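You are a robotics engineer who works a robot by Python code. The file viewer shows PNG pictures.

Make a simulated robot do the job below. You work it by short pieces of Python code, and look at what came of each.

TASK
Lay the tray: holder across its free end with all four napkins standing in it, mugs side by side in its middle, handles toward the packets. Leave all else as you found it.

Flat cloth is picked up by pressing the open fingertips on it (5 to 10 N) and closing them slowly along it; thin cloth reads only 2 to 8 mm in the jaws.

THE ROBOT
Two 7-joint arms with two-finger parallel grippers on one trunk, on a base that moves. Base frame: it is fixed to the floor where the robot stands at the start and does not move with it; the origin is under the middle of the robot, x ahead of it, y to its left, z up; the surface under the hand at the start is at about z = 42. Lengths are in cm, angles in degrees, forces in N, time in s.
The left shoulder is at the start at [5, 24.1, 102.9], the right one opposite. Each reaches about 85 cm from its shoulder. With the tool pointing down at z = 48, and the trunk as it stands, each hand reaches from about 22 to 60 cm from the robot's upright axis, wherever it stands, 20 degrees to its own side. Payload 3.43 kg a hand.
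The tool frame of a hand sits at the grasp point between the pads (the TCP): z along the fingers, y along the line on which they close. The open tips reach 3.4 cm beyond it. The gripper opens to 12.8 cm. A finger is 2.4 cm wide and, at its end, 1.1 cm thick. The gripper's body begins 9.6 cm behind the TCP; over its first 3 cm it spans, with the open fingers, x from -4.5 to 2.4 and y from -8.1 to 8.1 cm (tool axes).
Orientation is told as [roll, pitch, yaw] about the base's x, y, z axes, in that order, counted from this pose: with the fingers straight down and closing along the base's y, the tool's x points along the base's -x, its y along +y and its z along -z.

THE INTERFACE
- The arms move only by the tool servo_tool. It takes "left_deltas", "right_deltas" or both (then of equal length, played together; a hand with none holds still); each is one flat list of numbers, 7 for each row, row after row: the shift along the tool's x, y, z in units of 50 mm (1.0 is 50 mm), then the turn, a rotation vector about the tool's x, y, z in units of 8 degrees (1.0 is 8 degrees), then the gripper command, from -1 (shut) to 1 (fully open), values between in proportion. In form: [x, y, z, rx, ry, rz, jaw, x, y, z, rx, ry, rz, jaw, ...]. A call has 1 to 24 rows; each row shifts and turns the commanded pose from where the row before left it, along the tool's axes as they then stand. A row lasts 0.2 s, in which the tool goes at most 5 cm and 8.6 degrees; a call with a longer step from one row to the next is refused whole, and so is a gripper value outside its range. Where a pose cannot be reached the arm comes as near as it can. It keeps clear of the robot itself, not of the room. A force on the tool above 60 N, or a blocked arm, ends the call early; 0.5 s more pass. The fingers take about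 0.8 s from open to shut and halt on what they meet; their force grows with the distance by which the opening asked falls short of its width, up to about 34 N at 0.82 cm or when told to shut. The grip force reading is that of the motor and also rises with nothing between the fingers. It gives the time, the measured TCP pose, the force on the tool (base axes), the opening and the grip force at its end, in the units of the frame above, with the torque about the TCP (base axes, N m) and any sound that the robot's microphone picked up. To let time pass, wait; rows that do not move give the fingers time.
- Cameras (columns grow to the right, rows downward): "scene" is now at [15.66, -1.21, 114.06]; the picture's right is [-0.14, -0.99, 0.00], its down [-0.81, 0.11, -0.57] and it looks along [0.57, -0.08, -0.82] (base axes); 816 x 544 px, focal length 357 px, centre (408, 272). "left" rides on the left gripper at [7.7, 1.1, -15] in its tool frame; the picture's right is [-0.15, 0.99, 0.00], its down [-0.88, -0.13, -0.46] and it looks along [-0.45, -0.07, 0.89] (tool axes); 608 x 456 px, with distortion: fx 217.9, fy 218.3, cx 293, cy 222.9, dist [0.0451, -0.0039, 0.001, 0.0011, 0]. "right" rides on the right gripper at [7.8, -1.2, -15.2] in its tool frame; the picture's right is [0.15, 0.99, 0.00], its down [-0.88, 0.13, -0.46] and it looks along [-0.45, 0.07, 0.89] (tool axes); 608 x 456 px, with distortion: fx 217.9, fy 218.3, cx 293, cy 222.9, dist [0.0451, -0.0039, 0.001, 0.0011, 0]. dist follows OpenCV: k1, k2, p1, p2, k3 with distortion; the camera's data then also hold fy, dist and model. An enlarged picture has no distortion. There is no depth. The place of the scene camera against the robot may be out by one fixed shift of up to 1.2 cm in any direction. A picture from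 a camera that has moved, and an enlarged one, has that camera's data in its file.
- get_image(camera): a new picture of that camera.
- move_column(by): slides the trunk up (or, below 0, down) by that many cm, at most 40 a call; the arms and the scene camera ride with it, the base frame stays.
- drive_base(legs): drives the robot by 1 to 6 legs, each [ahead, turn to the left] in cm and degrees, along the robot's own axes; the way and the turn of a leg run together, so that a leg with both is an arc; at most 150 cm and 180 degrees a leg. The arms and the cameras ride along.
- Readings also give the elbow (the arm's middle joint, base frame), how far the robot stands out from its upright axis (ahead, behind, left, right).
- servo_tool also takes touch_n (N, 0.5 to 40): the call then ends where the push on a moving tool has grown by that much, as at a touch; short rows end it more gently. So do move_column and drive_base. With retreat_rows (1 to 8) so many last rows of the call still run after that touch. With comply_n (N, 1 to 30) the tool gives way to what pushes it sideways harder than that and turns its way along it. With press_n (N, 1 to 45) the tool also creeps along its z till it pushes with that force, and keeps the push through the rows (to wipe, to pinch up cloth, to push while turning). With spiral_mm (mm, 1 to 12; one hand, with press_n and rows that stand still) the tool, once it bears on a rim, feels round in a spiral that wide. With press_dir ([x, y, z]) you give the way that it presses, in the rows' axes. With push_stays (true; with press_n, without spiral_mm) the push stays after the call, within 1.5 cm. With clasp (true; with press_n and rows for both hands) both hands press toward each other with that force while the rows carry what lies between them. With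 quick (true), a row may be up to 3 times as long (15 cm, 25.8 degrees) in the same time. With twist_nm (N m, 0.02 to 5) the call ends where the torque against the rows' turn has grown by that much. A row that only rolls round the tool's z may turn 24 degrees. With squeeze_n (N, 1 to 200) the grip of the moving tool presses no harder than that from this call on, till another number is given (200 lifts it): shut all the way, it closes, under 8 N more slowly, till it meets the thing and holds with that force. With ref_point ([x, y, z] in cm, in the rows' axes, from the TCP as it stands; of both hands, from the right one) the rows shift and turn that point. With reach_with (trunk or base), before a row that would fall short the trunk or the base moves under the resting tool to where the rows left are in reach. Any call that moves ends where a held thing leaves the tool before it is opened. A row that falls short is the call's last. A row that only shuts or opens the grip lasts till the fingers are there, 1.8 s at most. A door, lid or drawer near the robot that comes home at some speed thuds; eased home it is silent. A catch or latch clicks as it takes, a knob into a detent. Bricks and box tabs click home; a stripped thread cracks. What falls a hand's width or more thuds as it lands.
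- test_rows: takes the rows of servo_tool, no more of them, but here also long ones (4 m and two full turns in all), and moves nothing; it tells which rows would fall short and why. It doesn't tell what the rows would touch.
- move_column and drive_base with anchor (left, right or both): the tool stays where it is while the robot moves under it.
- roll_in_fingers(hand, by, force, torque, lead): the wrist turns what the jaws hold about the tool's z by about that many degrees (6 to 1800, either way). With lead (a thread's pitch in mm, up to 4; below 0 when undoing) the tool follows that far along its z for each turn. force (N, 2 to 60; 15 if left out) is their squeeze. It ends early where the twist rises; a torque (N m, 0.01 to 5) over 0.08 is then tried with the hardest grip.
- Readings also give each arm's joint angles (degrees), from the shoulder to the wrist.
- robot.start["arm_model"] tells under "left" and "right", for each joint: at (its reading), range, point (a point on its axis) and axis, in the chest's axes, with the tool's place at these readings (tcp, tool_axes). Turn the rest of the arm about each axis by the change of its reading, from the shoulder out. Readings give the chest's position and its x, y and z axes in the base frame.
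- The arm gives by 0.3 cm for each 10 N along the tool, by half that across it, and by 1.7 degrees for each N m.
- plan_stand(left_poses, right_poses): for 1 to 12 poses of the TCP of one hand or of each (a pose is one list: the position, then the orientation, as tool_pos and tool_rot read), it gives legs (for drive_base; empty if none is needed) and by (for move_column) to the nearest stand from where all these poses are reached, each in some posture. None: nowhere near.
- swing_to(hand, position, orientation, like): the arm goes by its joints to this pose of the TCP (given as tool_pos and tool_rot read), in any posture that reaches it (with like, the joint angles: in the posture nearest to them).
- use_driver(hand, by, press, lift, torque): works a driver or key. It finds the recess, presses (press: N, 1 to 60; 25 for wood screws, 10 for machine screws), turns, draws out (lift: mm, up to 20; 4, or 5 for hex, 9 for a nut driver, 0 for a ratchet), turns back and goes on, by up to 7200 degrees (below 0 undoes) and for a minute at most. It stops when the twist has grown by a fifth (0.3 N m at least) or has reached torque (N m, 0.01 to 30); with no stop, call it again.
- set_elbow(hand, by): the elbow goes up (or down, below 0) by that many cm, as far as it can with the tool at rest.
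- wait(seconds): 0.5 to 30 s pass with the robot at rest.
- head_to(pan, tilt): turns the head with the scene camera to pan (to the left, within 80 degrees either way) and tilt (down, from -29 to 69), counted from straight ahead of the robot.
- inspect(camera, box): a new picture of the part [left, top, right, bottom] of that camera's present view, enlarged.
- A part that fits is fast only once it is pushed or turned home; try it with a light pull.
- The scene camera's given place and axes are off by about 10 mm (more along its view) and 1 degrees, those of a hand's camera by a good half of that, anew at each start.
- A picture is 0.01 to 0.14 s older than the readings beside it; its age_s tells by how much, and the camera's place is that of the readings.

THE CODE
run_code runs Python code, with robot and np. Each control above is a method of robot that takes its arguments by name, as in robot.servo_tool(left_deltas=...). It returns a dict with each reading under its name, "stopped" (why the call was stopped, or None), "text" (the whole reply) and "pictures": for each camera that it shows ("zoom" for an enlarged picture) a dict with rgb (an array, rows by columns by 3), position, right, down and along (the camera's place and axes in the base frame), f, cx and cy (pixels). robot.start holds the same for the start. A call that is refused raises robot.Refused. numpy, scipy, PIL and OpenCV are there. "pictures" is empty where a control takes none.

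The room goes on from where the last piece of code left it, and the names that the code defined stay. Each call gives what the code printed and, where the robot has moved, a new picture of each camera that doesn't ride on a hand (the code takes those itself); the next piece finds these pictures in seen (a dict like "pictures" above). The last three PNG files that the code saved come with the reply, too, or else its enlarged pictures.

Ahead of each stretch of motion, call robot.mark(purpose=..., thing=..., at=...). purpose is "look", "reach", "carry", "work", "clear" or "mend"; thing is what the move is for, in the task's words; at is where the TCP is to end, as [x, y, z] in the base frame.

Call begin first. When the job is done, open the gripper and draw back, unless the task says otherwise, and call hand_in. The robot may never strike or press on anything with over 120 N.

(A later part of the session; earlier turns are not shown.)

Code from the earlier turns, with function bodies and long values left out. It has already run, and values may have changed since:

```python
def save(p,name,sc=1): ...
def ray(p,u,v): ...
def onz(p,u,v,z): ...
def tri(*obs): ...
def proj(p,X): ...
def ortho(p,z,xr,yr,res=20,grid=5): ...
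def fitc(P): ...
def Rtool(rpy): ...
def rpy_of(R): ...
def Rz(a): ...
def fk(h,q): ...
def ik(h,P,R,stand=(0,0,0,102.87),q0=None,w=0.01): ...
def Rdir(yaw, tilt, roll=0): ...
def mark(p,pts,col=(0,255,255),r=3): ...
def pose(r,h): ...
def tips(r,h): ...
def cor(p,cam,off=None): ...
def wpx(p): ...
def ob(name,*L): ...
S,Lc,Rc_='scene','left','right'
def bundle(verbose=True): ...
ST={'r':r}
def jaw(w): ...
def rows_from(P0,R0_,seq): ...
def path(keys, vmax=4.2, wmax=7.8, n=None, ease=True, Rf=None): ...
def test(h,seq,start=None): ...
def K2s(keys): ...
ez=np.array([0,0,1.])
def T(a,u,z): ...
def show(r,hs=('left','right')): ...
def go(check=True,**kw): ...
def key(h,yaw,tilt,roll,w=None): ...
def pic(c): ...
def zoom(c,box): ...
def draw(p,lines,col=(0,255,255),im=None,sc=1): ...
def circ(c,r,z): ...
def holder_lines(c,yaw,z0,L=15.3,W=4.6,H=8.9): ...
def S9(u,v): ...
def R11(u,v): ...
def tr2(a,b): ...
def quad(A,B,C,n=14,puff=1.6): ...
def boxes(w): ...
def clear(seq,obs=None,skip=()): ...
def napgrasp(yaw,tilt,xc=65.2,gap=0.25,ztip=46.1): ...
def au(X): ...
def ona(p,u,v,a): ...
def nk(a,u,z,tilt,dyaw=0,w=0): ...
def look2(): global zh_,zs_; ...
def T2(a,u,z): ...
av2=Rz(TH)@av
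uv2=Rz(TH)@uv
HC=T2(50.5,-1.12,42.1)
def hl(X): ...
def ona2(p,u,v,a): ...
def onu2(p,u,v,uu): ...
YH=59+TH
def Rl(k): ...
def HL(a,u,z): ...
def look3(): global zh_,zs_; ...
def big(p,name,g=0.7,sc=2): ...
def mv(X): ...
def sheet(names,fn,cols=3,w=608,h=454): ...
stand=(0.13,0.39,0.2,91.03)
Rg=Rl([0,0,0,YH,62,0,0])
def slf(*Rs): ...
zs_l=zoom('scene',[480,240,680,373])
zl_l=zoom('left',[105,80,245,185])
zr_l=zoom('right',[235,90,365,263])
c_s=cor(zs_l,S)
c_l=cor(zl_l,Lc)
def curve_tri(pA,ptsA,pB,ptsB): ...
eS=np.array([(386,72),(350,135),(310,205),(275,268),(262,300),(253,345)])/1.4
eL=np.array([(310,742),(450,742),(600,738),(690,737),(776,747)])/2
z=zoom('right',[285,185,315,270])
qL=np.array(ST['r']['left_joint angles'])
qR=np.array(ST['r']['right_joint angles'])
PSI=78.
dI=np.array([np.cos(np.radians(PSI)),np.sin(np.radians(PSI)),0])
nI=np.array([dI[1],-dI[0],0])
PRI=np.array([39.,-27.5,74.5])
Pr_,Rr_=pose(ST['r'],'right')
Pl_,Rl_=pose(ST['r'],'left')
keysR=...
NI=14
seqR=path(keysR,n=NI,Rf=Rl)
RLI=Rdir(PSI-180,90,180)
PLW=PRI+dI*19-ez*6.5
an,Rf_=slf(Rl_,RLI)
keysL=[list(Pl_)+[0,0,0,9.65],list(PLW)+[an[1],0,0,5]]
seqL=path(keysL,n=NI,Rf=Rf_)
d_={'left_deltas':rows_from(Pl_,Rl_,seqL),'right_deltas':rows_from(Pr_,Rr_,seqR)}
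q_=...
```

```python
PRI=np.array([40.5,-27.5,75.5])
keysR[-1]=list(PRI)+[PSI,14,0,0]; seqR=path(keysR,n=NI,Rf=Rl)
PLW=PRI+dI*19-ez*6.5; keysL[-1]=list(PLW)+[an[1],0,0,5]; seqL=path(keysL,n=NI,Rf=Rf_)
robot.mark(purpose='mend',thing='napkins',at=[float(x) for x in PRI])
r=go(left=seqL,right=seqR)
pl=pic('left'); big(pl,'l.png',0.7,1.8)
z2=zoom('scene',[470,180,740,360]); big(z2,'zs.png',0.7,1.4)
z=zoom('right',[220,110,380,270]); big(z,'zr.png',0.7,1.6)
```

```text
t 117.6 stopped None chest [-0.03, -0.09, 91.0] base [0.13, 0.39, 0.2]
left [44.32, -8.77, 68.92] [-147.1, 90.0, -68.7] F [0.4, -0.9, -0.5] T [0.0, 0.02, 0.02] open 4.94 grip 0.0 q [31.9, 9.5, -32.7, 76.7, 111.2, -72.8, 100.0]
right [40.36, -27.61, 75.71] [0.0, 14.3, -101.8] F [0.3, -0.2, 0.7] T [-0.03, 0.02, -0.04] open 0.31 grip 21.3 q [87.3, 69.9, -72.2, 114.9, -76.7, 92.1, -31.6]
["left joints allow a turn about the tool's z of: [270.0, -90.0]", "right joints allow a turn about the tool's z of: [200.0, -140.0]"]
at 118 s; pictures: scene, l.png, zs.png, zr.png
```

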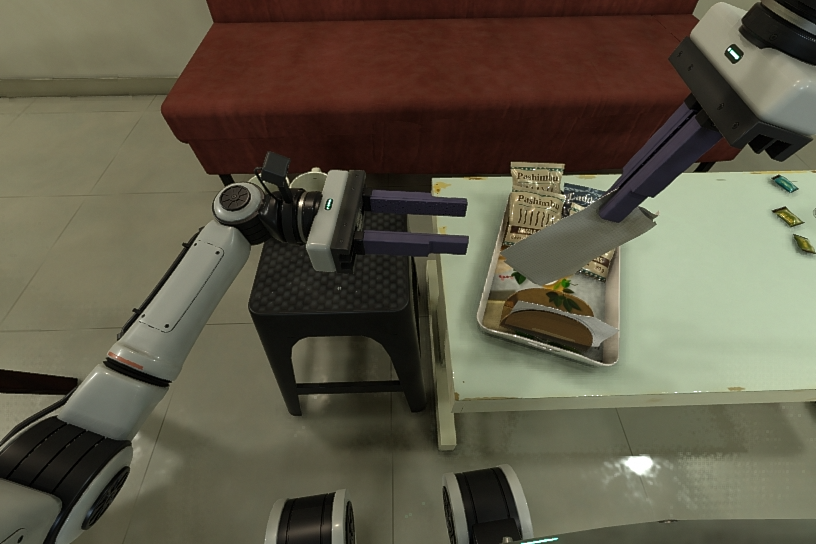

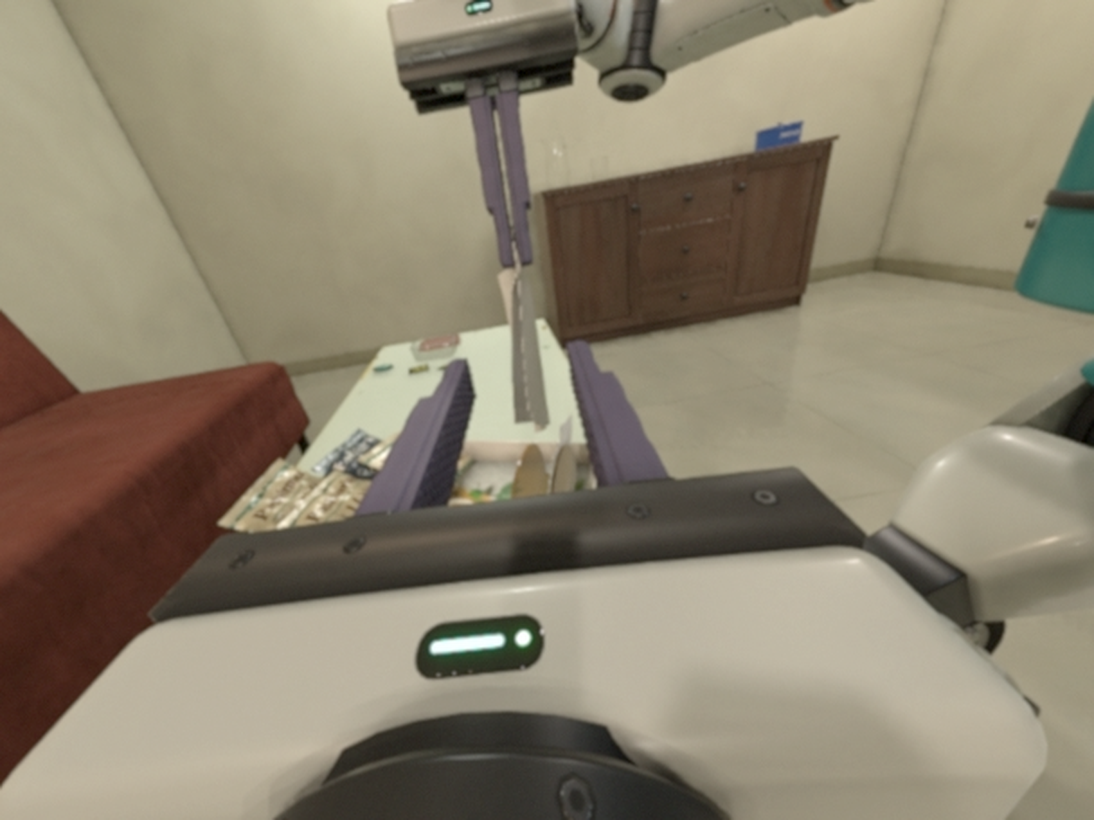

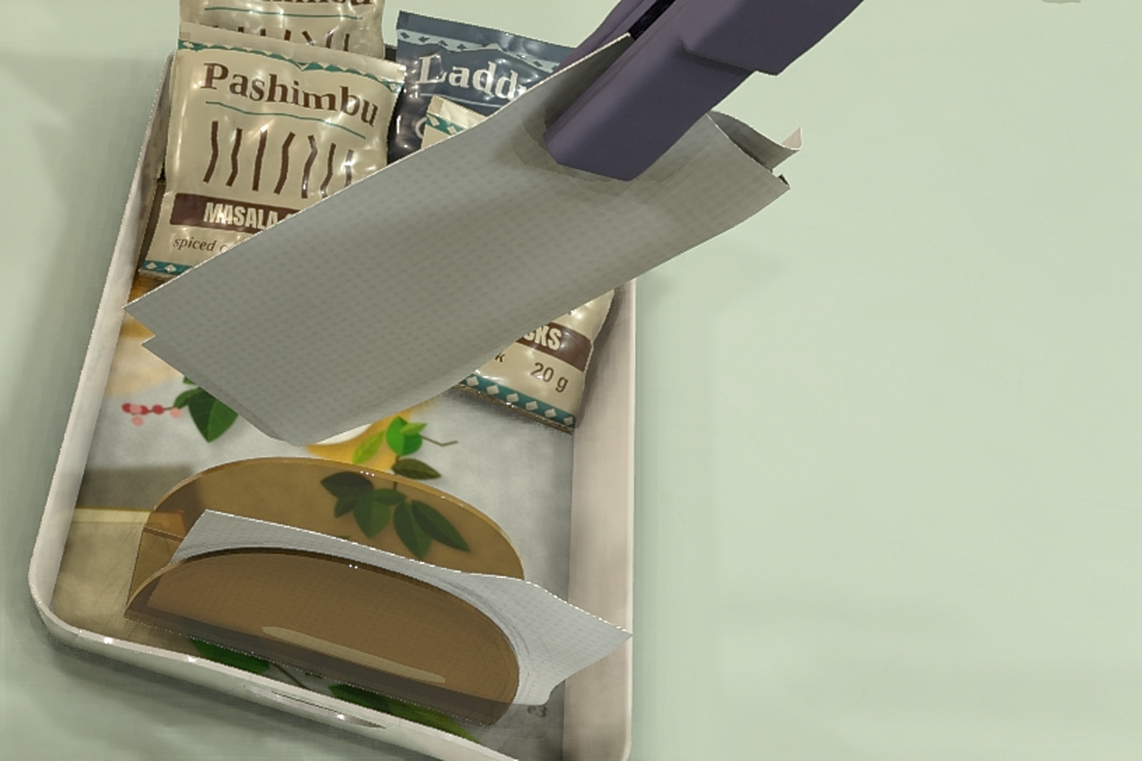

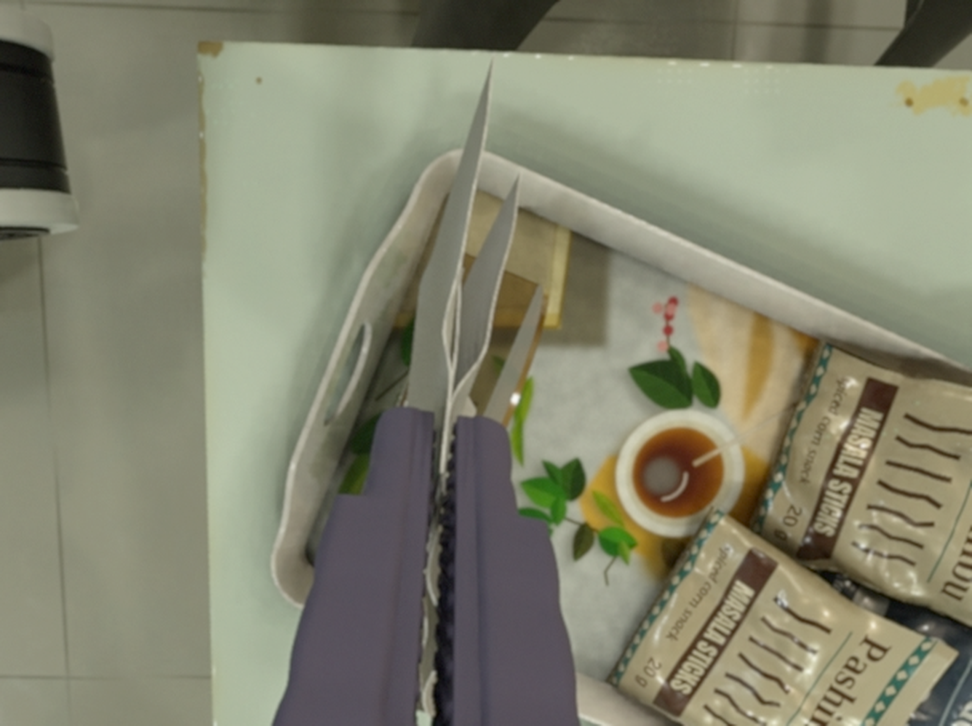

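```python
zlH=zoom('left',[255,135,330,245]); big(zlH,'zl.png',0.9,2)
zsH=zoom('scene',[490,175,670,295]); big(zsH,'zs.png',0.8,1.5)
z=zoom('scene',[610,190,680,240]); big(z,'zs2.png',0.8,1.2)
zrH=zoom('right',[220,110,380,270])
```

```text
at 118 s; pictures: zl.png, zs.png, zs2.png
```

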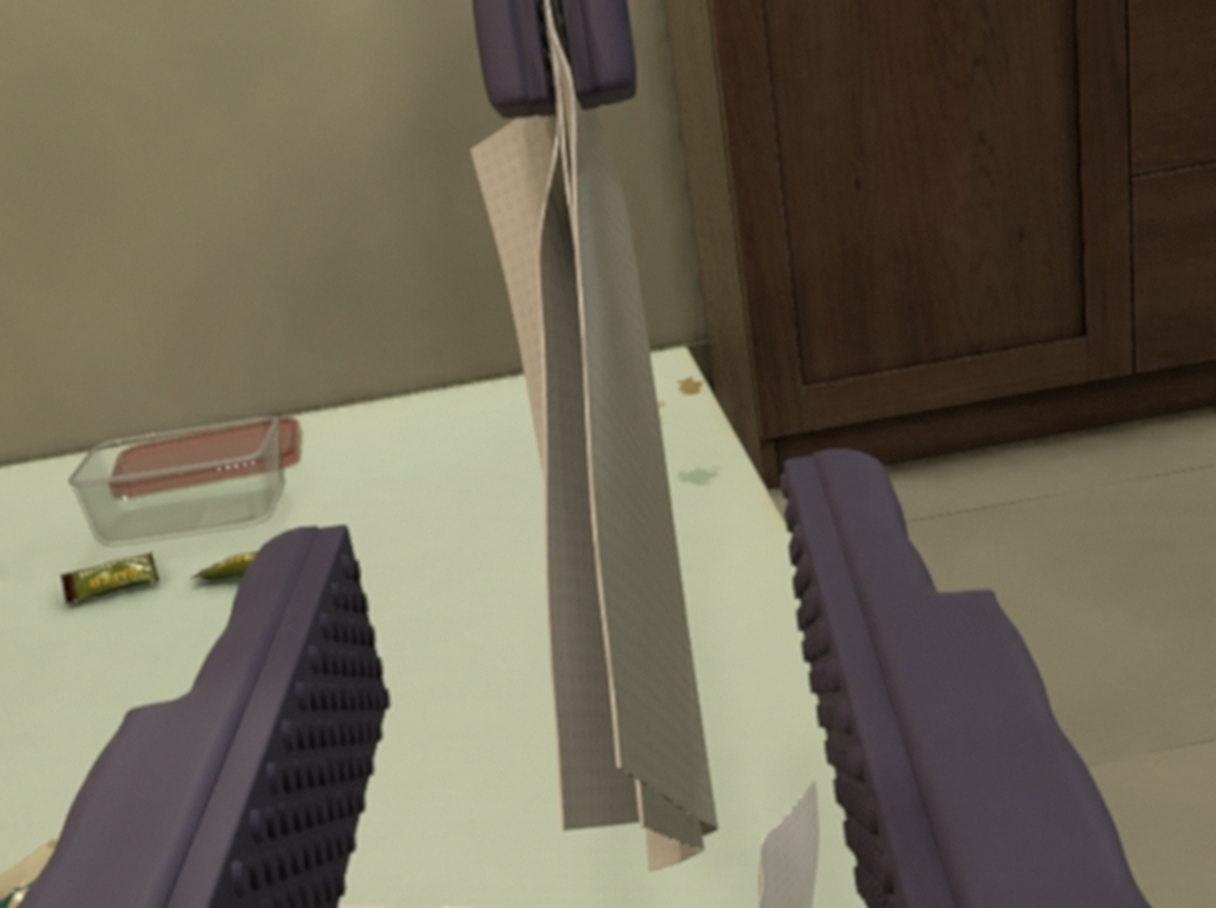

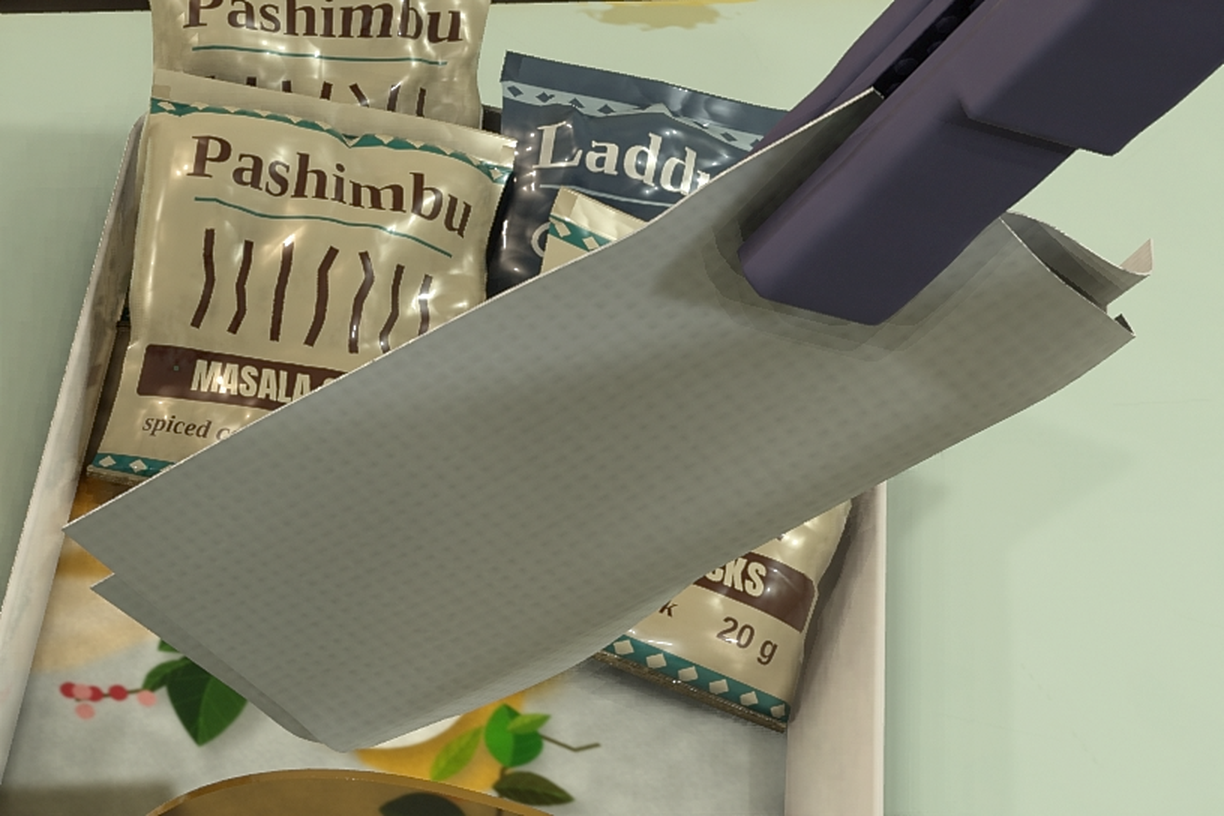

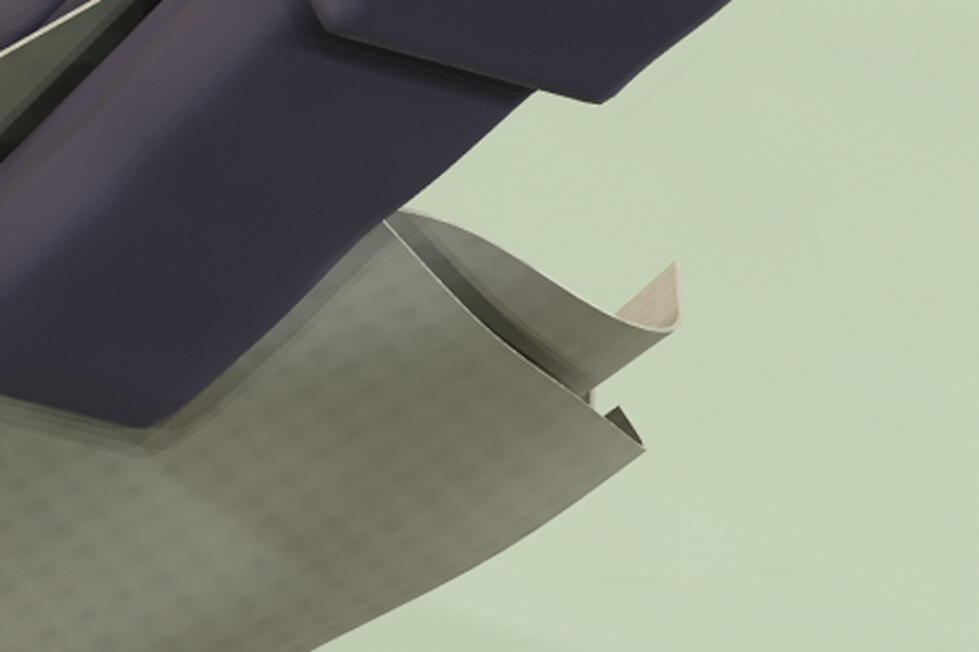

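```python
c_s=cor(zsH,S); c_l=cor(zlH,Lc); c_r=cor(zrH,Rc_)
Pr_,Rr_=pose(ST['r'],'right')
Mst=Rr_@Rg.T@np.c_[av2,uv2,ez]   # stack frame: n (far), s (along), t (up) as it stood in the slot
def sf(X): return ((np.array(X)-Pr_)@Mst).round(2)
def tr(nm,*o):
    X,e=tri(*o); print(nm,sf(X),e,X); return X
s_=lambda x,y:(c_s,x/1.5,y/1.5); l_=lambda x,y:(c_l,x/2,y/2); r_=lambda x,y:(c_r,x/1.6,y/1.6)
tr('n2 TL',s_(63,529),l_(619,768),r_(492,60))
tr('n3 TL',s_(91,588),l_(643,825))
tr('n4 TL',l_(563,829),r_(520,172))
tr('n2 BL',s_(345,753),l_(717,830))
tr('n3 bendL',s_(310,741),l_(703,850))
tr('n4 BR',s_(1151,239),l_(471,151))
tr('n2 TR',s_(873,88),r_(444,470))
for nm,p_ in {'n2 BR':(1135,337),'n3 BR':(1122,315),'n4 bend':(1148,273)}.items():
    o,d=ray(c_s,p_[0]/1.5,p_[1]/1.5); print(nm,[sf(o+d*((sv-(o-Pr_)@Mst[:,1])/(d@Mst[:,1]))) for sv in (0,0.5,1.0)])
for nm,p_ in {'BL x':(649,870),'apex':(703,850),'n2BL':(717,830)}.items():
    o,d=ray(c_l,p_[0]/2,p_[1]/2); print(nm,[sf(o+d*((sv-(o-Pr_)@Mst[:,1])/(d@Mst[:,1]))) for sv in (15,15.5,16,16.5)])
z=zoom('left',[283,218,309,245]); big(z,'zl.png',0.8,1.6)
z=zoom('scene',[495,245,555,290]); big(z,'zs2.png',0.8,1.2)
```

```text
n2 TL [ 0.3  16.17 -0.14] [0.16, 0.08, 0.12] [ 42.86 -17.12  63.66]
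n3 TL [ 0.15 16.78 -1.74] [0.1, 0.1] [ 42.55 -17.85  62.13]
n4 TL [ 1.62 16.29 -3.73] [0.0, 0.0] [ 43.62 -19.91  61.15]
n2 BL [-0.91 15.54 -8.68] [0.12, 0.12] [ 40.3  -23.47  58.37]
n3 bendL [-0.6  16.02 -8.23] [0.1, 0.1] [ 40.73 -22.89  58.32]
n4 BR [ 2.59 -0.66 -8.27] [0.11, 0.11] [ 41.55 -34.56  70.63]
n2 TR [-0.06  0.69  1.19] [0.01, 0.01] [ 40.58 -26.28  76.  ]
n2 BR [array([ 0.53,  0.  , -7.79]), array([  3.72,   0.5 , -12.02]), array([  6.9 ,   1.  , -16.25])]
n3 BR [array([ 0.79, -0.  , -7.42]), array([  4.  ,   0.5 , -11.62]), array([  7.21,   1.  , -15.81])]
n4 bend [array([  5.61,  -0.  , -12.84]), array([  9.33,   0.5 , -17.6 ]), array([ 13.05,   1.  , -22.37])]
BL x [array([  0.85,  15.  , -15.19]), array([  0.7 ,  15.5 , -12.61]), array([  0.55,  16.  , -10.03]), array([ 0.4 , 16.5 , -7.46])]
apex [array([ -0.53,  15.  , -13.64]), array([ -0.6 ,  15.5 , -11.16]), array([-0.66, 16.  , -8.67]), array([-0.73, 16.5 , -6.19])]
n2BL [array([ -0.94,  15.  , -11.64]), array([-0.98, 15.5 , -9.28]), array([-1.03, 16.  , -6.91]), array([-1.07, 16.5 , -4.55])]
at 118 s; pictures: zl.png, zs2.png
```

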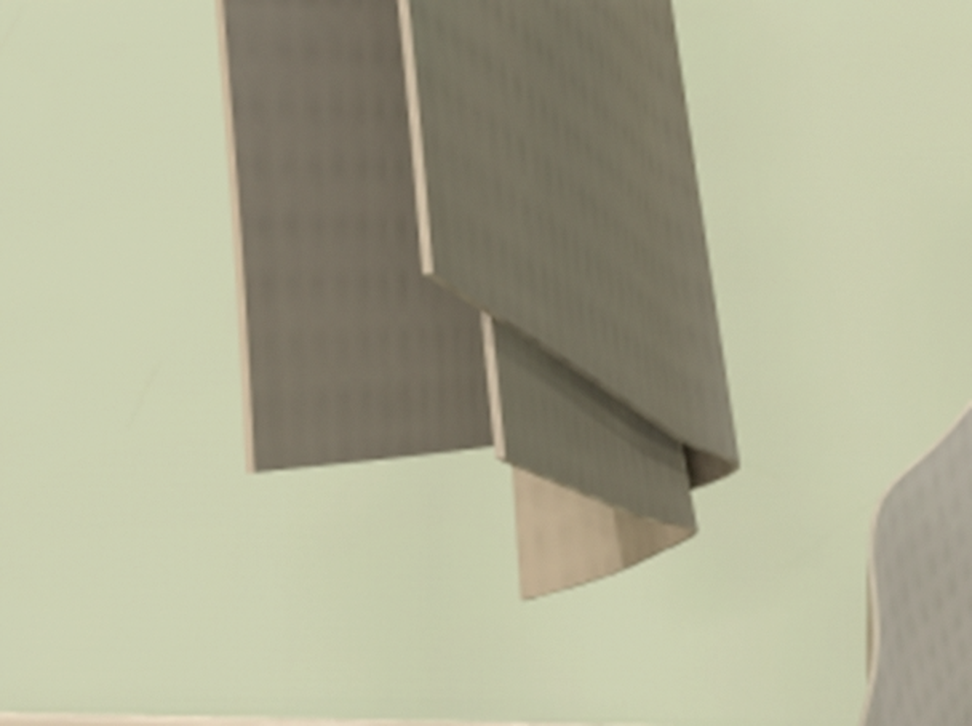

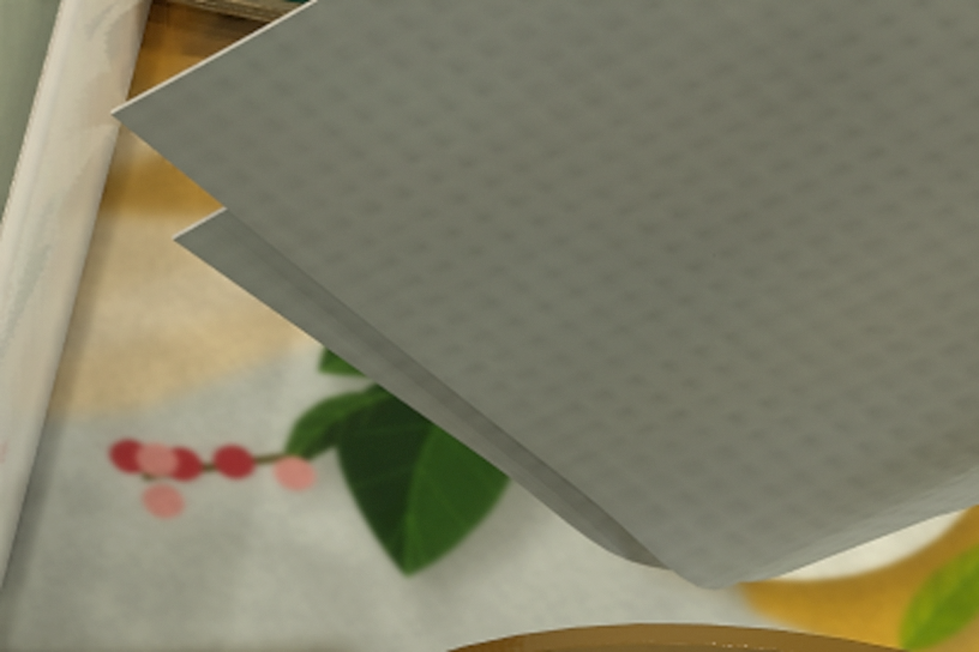

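```python
AL=np.radians(57.7); sP=dI*np.cos(AL)-ez*np.sin(AL); tP=dI*np.sin(AL)+ez*np.cos(AL)
OR_=Pr_.copy()
def SP(n,s,t): return OR_+nI*n+sP*s+tP*t
Pl_,Rl_=pose(ST['r'],'left')
print('left now',((Pl_-OR_)@np.c_[nI,sP,tP]).round(1))
kL=lambda P,tl,w:list(P)+[PSI-180,tl,180,w]
keysL=[kL(Pl_,90,5),kL(SP(0.4,6.6,6.5),62,5),kL(SP(0.4,6.0,1.5),57.7,5),kL(SP(0.4,5.9,-6.2),57.7,5)]
seqA=path(keysL,vmax=3.0,wmax=6)
RLs=Rdir(PSI-180,57.7,180)
seqB=[(SP(0.2,5.9,-6.2),RLs,jaw(0.65)),(SP(0.0,5.9,-6.2),RLs,jaw(0.65)),(SP(0,5.9,-6.2),RLs,jaw(0.65))]
seqC=path([kL(SP(0,5.9,-6.2),57.7,0.65),kL(SP(0,14,-6.2),57.7,0.65)],vmax=1.3)
print(len(seqA),len(seqC),clear(seqA+seqB+seqC))
print(test('left',seqA+seqB))
print(test('left',seqA+seqC))
for s_ in (seqA[-1],seqC[-1]): print(ik('left',s_[0],s_[1],stand,np.array(ST['r']['left_joint angles'])))
# distance of the left hand's boxes from the right hand's boxes
def boxpts(P,R,w):
    out=[]
    for bn,(c_,h_) in boxes(w).items():
        g=np.stack(np.meshgrid(*[np.linspace(-1,1,9)]*3),-1).reshape(-1,3); out.append(P+(np.array(c_)+g*np.array(h_))@R.T)
    return np.vstack(out)
print(clear(seqA+seqB+seqC,obs={'righthand':boxpts(Pr_,Rr_,0.3)}))
```

```text
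left now [-0.  16.  12.6]
11 8 {'packets': (20.64, 'tip-1', 21), 'rim': (10.69, 'tip+1', 21), 'table': (15.73, 'tip+1', 21), 'stool': (19.32, 'body', 21), 'holder': (6.5, 'tip+1', 21), 'mugs': (14.78, 'body', 0)}
every row is in reach
every row is in reach
(array([ 51., -16., -55.,  65.,  74., -63., 133.]), 0.0, array([29., 15., 74.]))
(array([ 44.,  -9., -55.,  66.,  76., -61., 124.]), 0.0, array([27., 18., 70.]))
{'righthand': (1.09, 'fing-1', 11)}
at 118 s; pictures: scene
```

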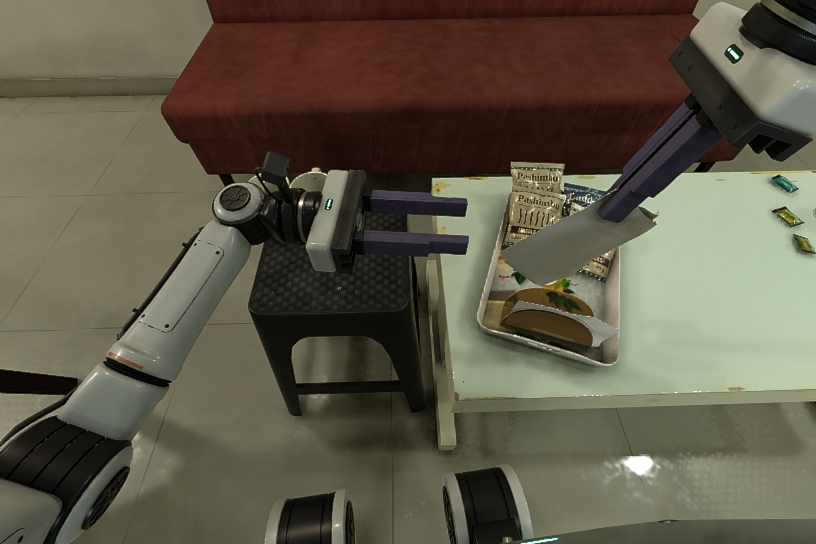

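```python
robot.mark(purpose='mend',thing='napkins',at=[float(x) for x in seqB[-1][0]])
r=go(left=seqA+seqB)
Pl_,Rl_=pose(ST['r'],'left'); print(((Pl_-OR_)@np.c_[nI,sP,tP]).round(2))
z2=zoom('scene',[490,160,690,295]); big(z2,'zs.png',0.8,1.4)
z=zoom('right',[220,110,380,270]); big(z,'zr.png',0.7,1.6)
z=zoom('left',[220,130,360,290]); big(z,'zl.png',0.7,1.6)
```

```text
t 120.9 stopped None chest [-0.02, -0.09, 91.01] base [0.13, 0.39, 0.2]
left [39.93, -29.82, 67.42] [0.1, 57.7, 78.0] F [0.3, 0.2, -0.1] T [0.02, 0.02, -0.02] open 0.65 grip 0.1 q [53.0, -13.7, -58.7, 66.4, 77.4, -60.8, 134.8]
["left joints allow a turn about the tool's z of: [300.0, -30.0]"]
[ 0.04  5.8  -6.33]
at 122 s; pictures: scene, zs.png, zr.png, zl.png
```

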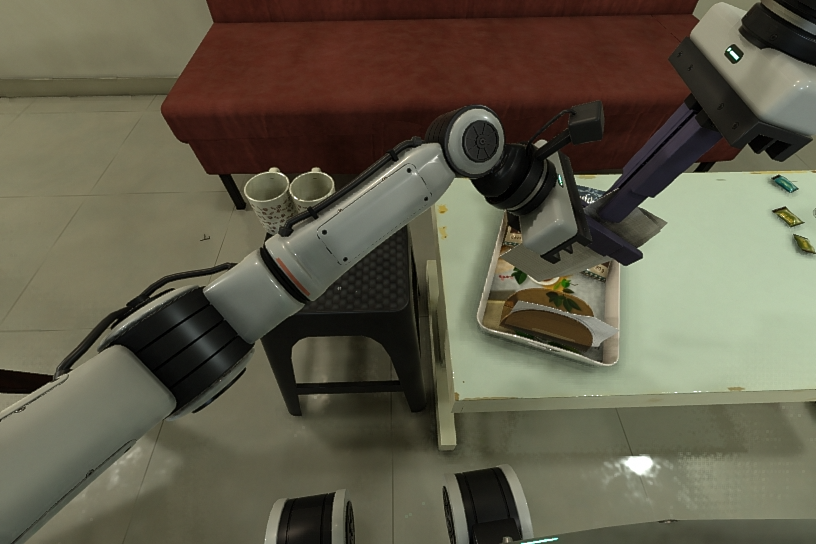

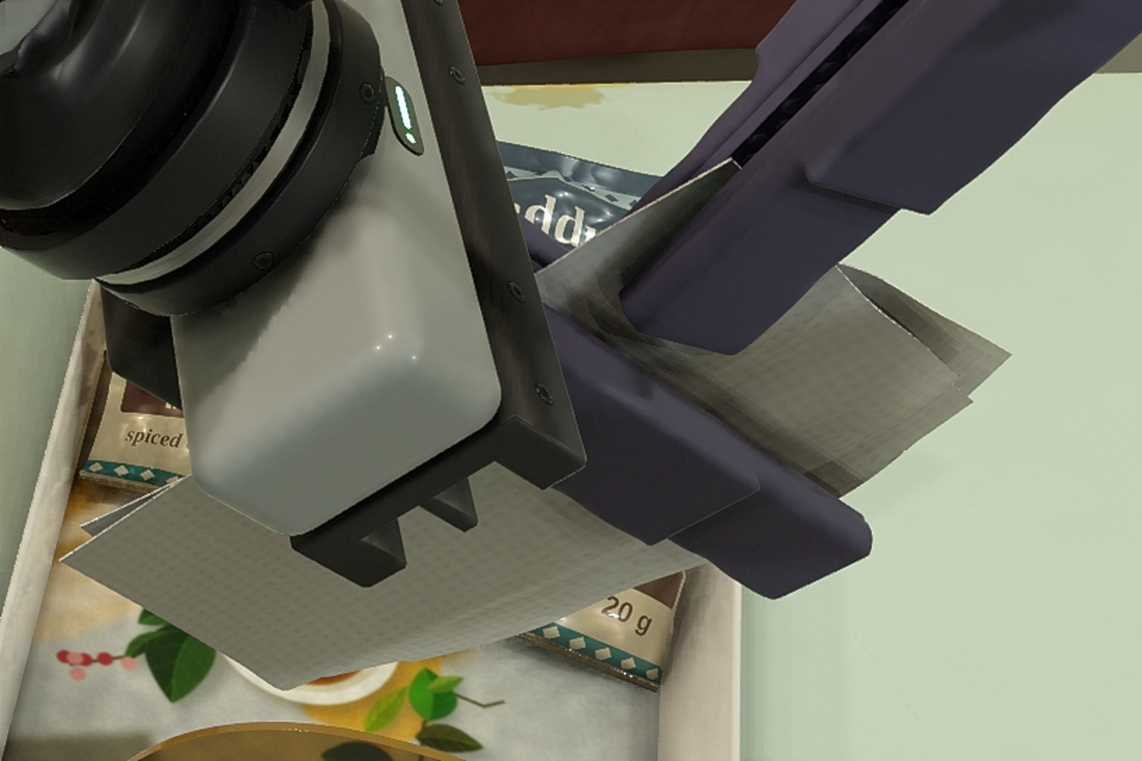

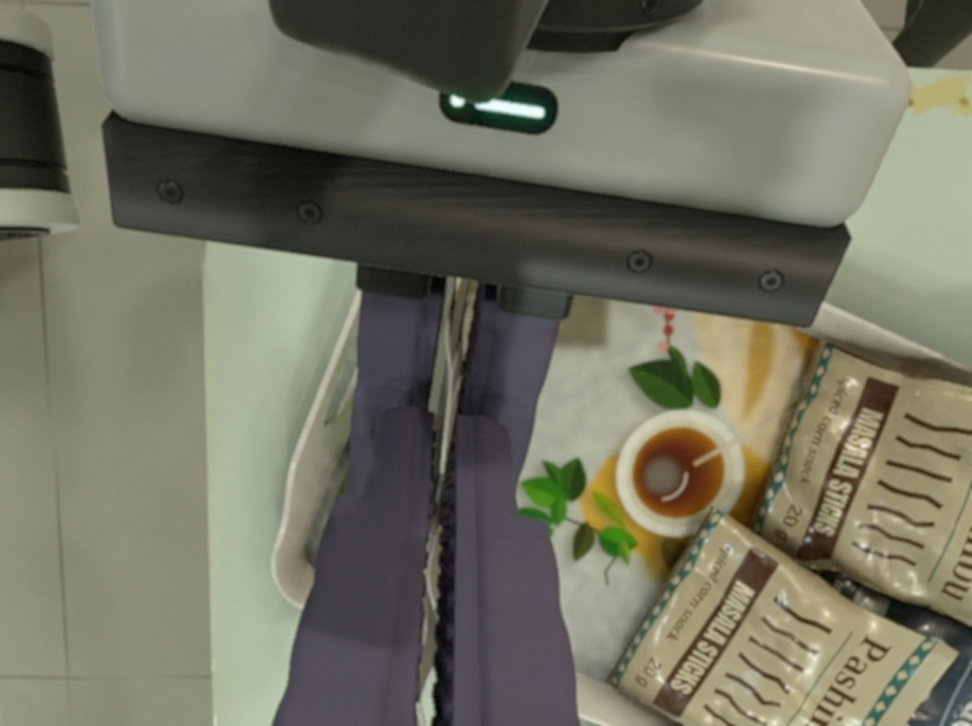

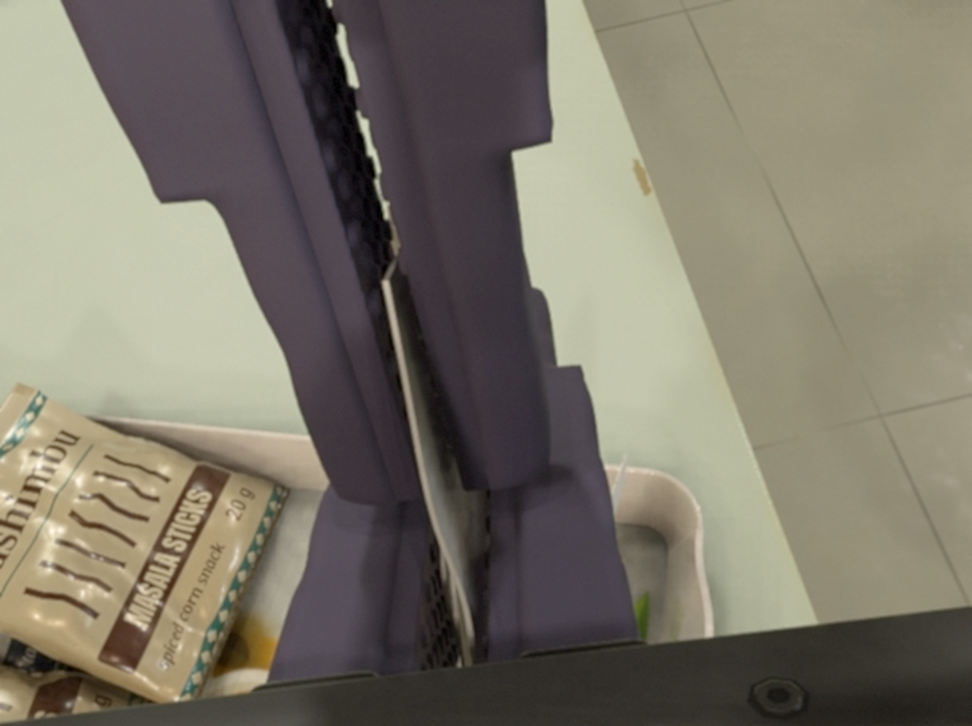

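```python
seqC=path([kL(Pl_,57.7,0.65),kL(SP(0,14.3,-6.5),57.7,0.65)],vmax=1.2)
Pend=SP(0,14.3,-6.5)
seqD=[(Pend,RLs,jaw(3.5)),(Pend+tP*0.3,RLs,jaw(4.5))]+path([kL(Pend+tP*0.3,57.7,4.5),kL(SP(0,14.6,3),62,5.5),kL(SP(0,17.5,10),78,7)],vmax=3.6)
print(len(seqC),len(seqD),clear(seqC+seqD))
robot.mark(purpose='mend',thing='napkins',at=[float(x) for x in seqD[-1][0]])
r=go(left=seqC+seqD)
zsH2=zoom('scene',[490,175,670,295]); big(zsH2,'zs.png',0.8,1.5)
zrH2=zoom('right',[220,110,380,270]); big(zrH2,'zr.png',0.7,1.6)
zlH2=zoom('left',[245,90,335,230]); big(zlH2,'zl.png',0.9,2)
```

```text
9 9 {'packets': (19.27, 'tip-1', 10), 'rim': (10.07, 'tip+1', 9), 'table': (15.32, 'tip-1', 9), 'stool': (18.26, 'body', 17), 'holder': (6.07, 'tip+1', 8), 'mugs': (14.41, 'body', 17)}
t 126.5 stopped None chest [-0.02, -0.09, 90.98] base [0.13, 0.39, 0.2]
left [44.02, -10.2, 66.34] [-1.0, 77.9, 76.7] F [0.4, -0.1, 0.3] T [-0.03, -0.02, -0.03] open 6.97 grip 0.1 q [36.4, 11.7, -40.1, 79.2, 103.4, -69.4, 106.9]
["left joints allow a turn about the tool's z of: [280.0, -70.0]"]
at 127 s; pictures: scene, zs.png, zr.png, zl.png
```

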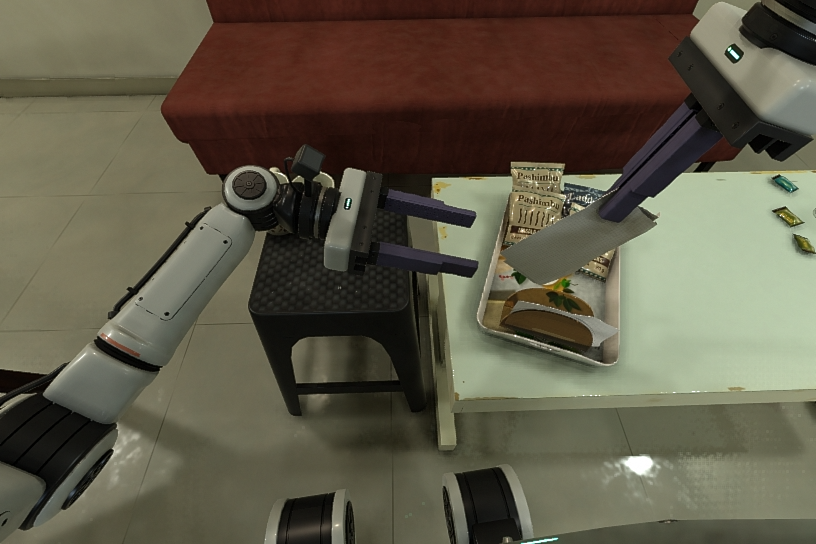

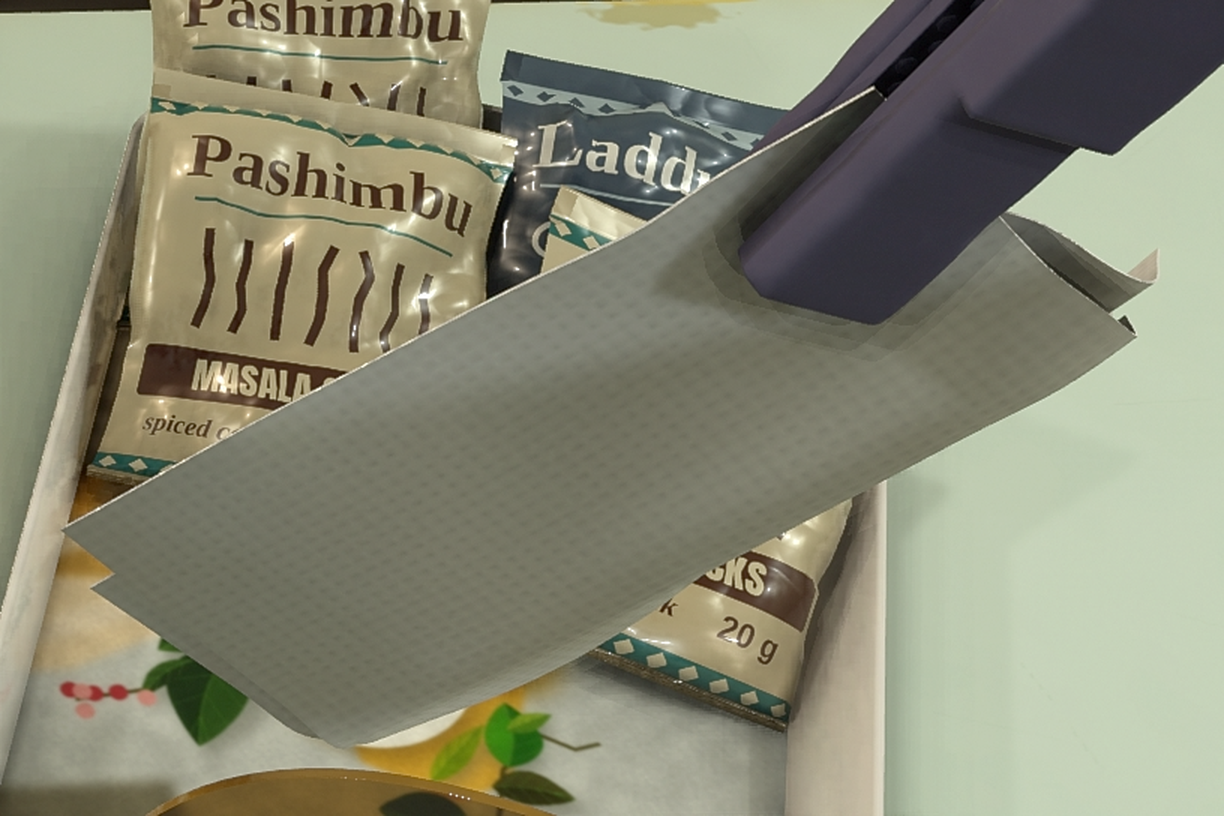

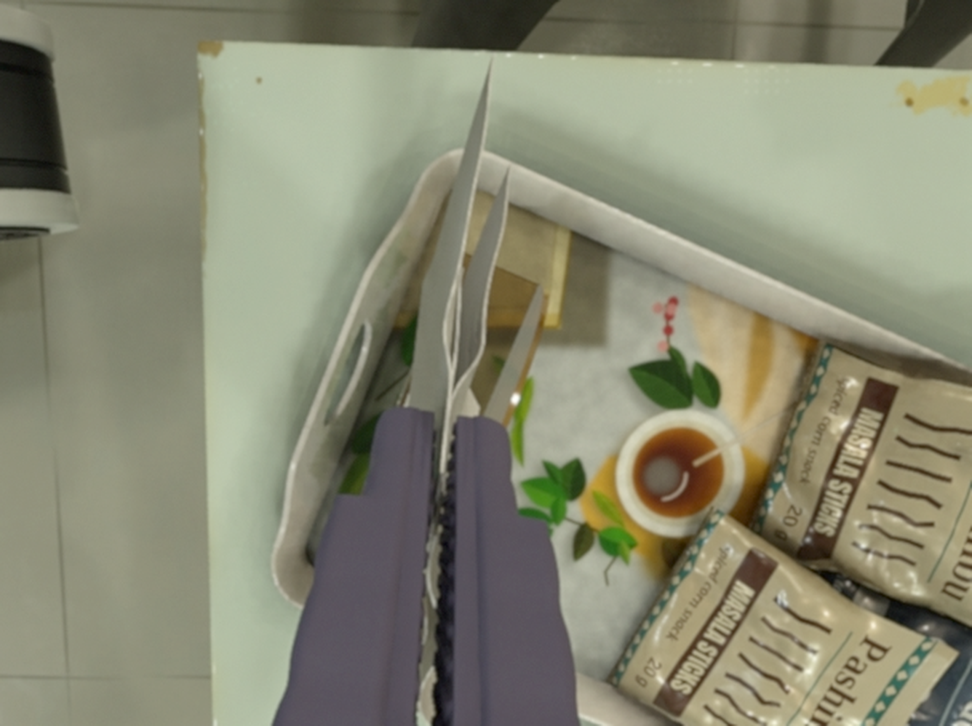

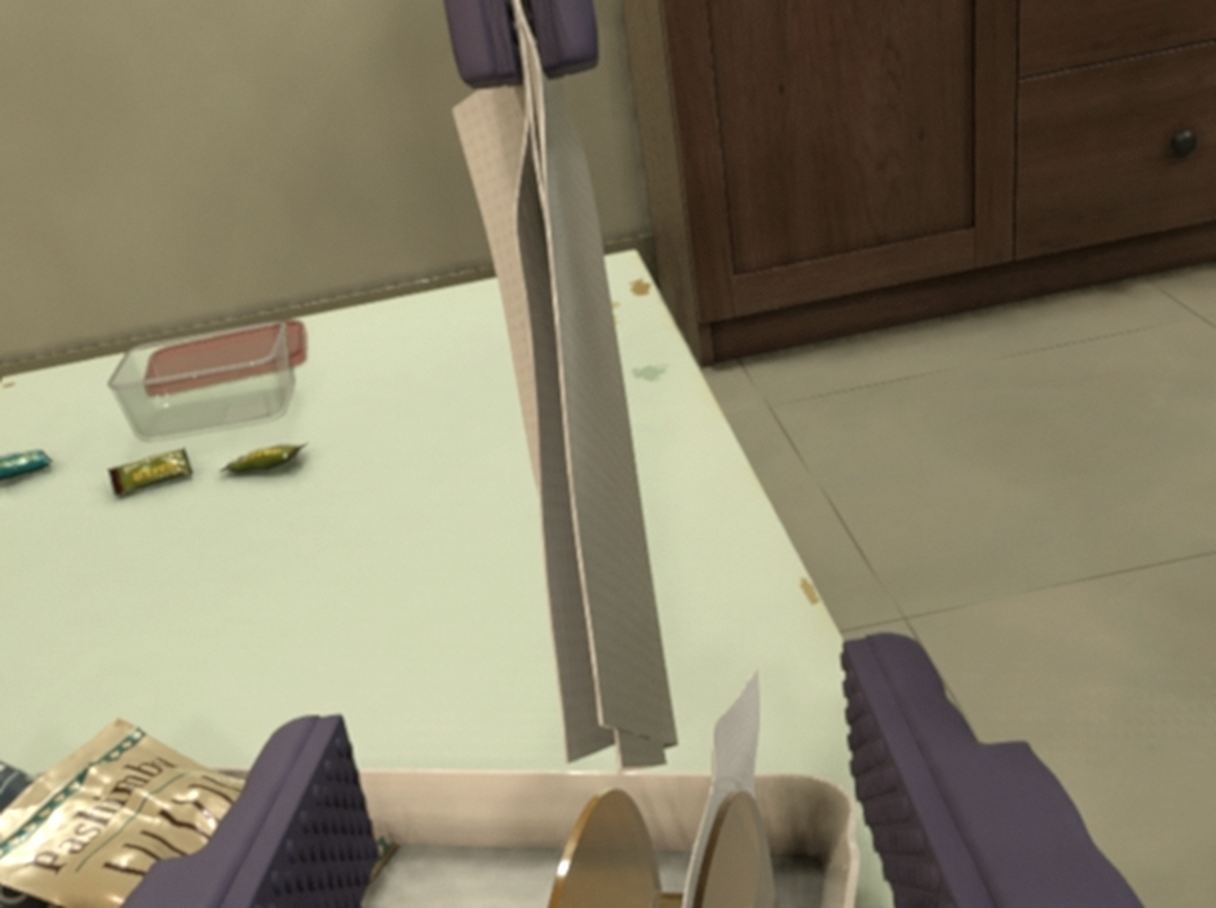

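```python
za=zoom('scene',[492,290,532,330]); big(za,'zs.png',0.6,1.5)
zb_l=zoom('left',[270,205,330,275]); big(zb_l,'zl.png',0.7,1.8)
Pr_,Rr_=pose(ST['r'],'right'); Mp=Rr_.T@np.c_[nI,sP,tP]
def stackpts(P,R,pts): return P+np.array(pts,float)@Mp.T@R.T
def hls(X): X=np.atleast_2d(X)-HC; return np.c_[X@av2,X@uv2,X[:,2]]
bot=np.linspace([2.3,0.8,-8.5],[0.5,16.2,-10.0],32); apx=np.linspace([-1,0.9,-7.2],[-0.95,16.3,-6.0],32); top=np.linspace([0,0.5,1.3],[0.3,16,2.7],32)
uo=np.array([-7.6,-7,-6,-5,-4,-3,-2,-1,0]); ho=np.array([0,4.94,6.59,7.56,8.18,8.59,8.94,9.08,9.19])
wall=lambda u: np.interp(-np.abs(u),uo,ho,left=0)
def kBL(tl,ro,bl):
    R=Rl([0,0,0,YH,tl,ro,0]); return list(HL(*bl)-stackpts(np.zeros(3),R,[bot[-1]])[0])+[YH,tl,ro,0]
kA=kBL(36,6,(0.2,2.5,10.8)); kB=kBL(54,17,(-0.5,5.3,4.2)); kC=list(HL(1.9,-9.7,10.0))+[YH,73,32,0]
for k_ in (kA,kB,kC): print(hl(np.array(k_[:3])),k_[3:])
for P_,R_,j_ in path([kA,kB,kC],n=10,Rf=Rl):
    b_=hls(stackpts(P_,R_,bot)); a_=hls(stackpts(P_,R_,apx)); t_=hls(stackpts(P_,R_,top))
    ins=b_[:,2]<wall(b_[:,1])+0.3; ina=a_[:,2]<10.5
    print(hl(P_),'BL',b_[-1].round(1),'BR',b_[0].round(1),'TL',t_[-1].round(1),'max a of edge in slot',b_[ins,0].max().round(1) if ins.any() else None,'min apex',a_[ina,0].min().round(1) if ina.any() else None)
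```

```text
[ 1.54 -4.73 28.37] [np.float64(63.54450654540977), 36, 6, 0]
[ 3.27 -7.02 18.23] [np.float64(63.54450654540977), 54, 17, 0]
[ 1.9 -9.7 10. ] [np.float64(63.54450654540977), 73, 32, 0]
[ 1.88 -5.02 26.99] BL [0.2 2.9 9.7] BR [ 3.2 -9.1 19.2] TL [ 1.4  9.8 20.3] max a of edge in slot None min apex None
[ 2.37 -5.55 24.63] BL [0.1 3.5 8. ] BR [ 3.4 -9.1 16.6] TL [ 1.8  9.7 19. ] max a of edge in slot 0.6 min apex None
[ 2.8  -6.15 22.02] BL [-0.1  4.2  6.3] BR [ 3.3 -9.1 13.7] TL [ 2.2  9.5 17.7] max a of edge in slot 1.2 min apex -0.7
[ 3.11 -6.71 19.62] BL [-0.3  4.9  4.9] BR [ 3.2 -9.  11.1] TL [ 2.6  9.2 16.5] max a of edge in slot 1.7 min apex -0.8
[ 3.33 -7.21 17.41] BL [-0.6  5.5  3.8] BR [ 2.9 -8.8  8.7] TL [ 3.1  8.9 15.5] max a of edge in slot 2.0 min apex -0.8
[ 3.27 -7.77 15.37] BL [-1.1  6.   3. ] BR [ 2.3 -8.8  6.6] TL [ 3.3  8.4 14.6] max a of edge in slot 1.8 min apex -1.0
[ 2.97 -8.38 13.5 ] BL [-1.6  6.3  2.3] BR [ 1.5 -8.7  4.8] TL [ 3.5  7.8 13.8] max a of edge in slot 1.1 min apex -1.3
[ 2.52 -9.02 11.76] BL [-2.2  6.5  1.8] BR [ 0.5 -8.7  3.2] TL [ 3.6  7.1 13.1] max a of edge in slot 0.2 min apex -1.8
[ 2.1  -9.49 10.55] BL [-2.6  6.6  1.6] BR [-0.3 -8.8  2.1] TL [ 3.7  6.5 12.6] max a of edge in slot -0.5 min apex -2.5
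[ 1.9 -9.7 10. ] BL [-2.8  6.7  1.5] BR [-0.7 -8.8  1.6] TL [ 3.8  6.2 12.3] max a of edge in slot -0.9 min apex -2.8
at 127 s; pictures: zs.png, zl.png
```

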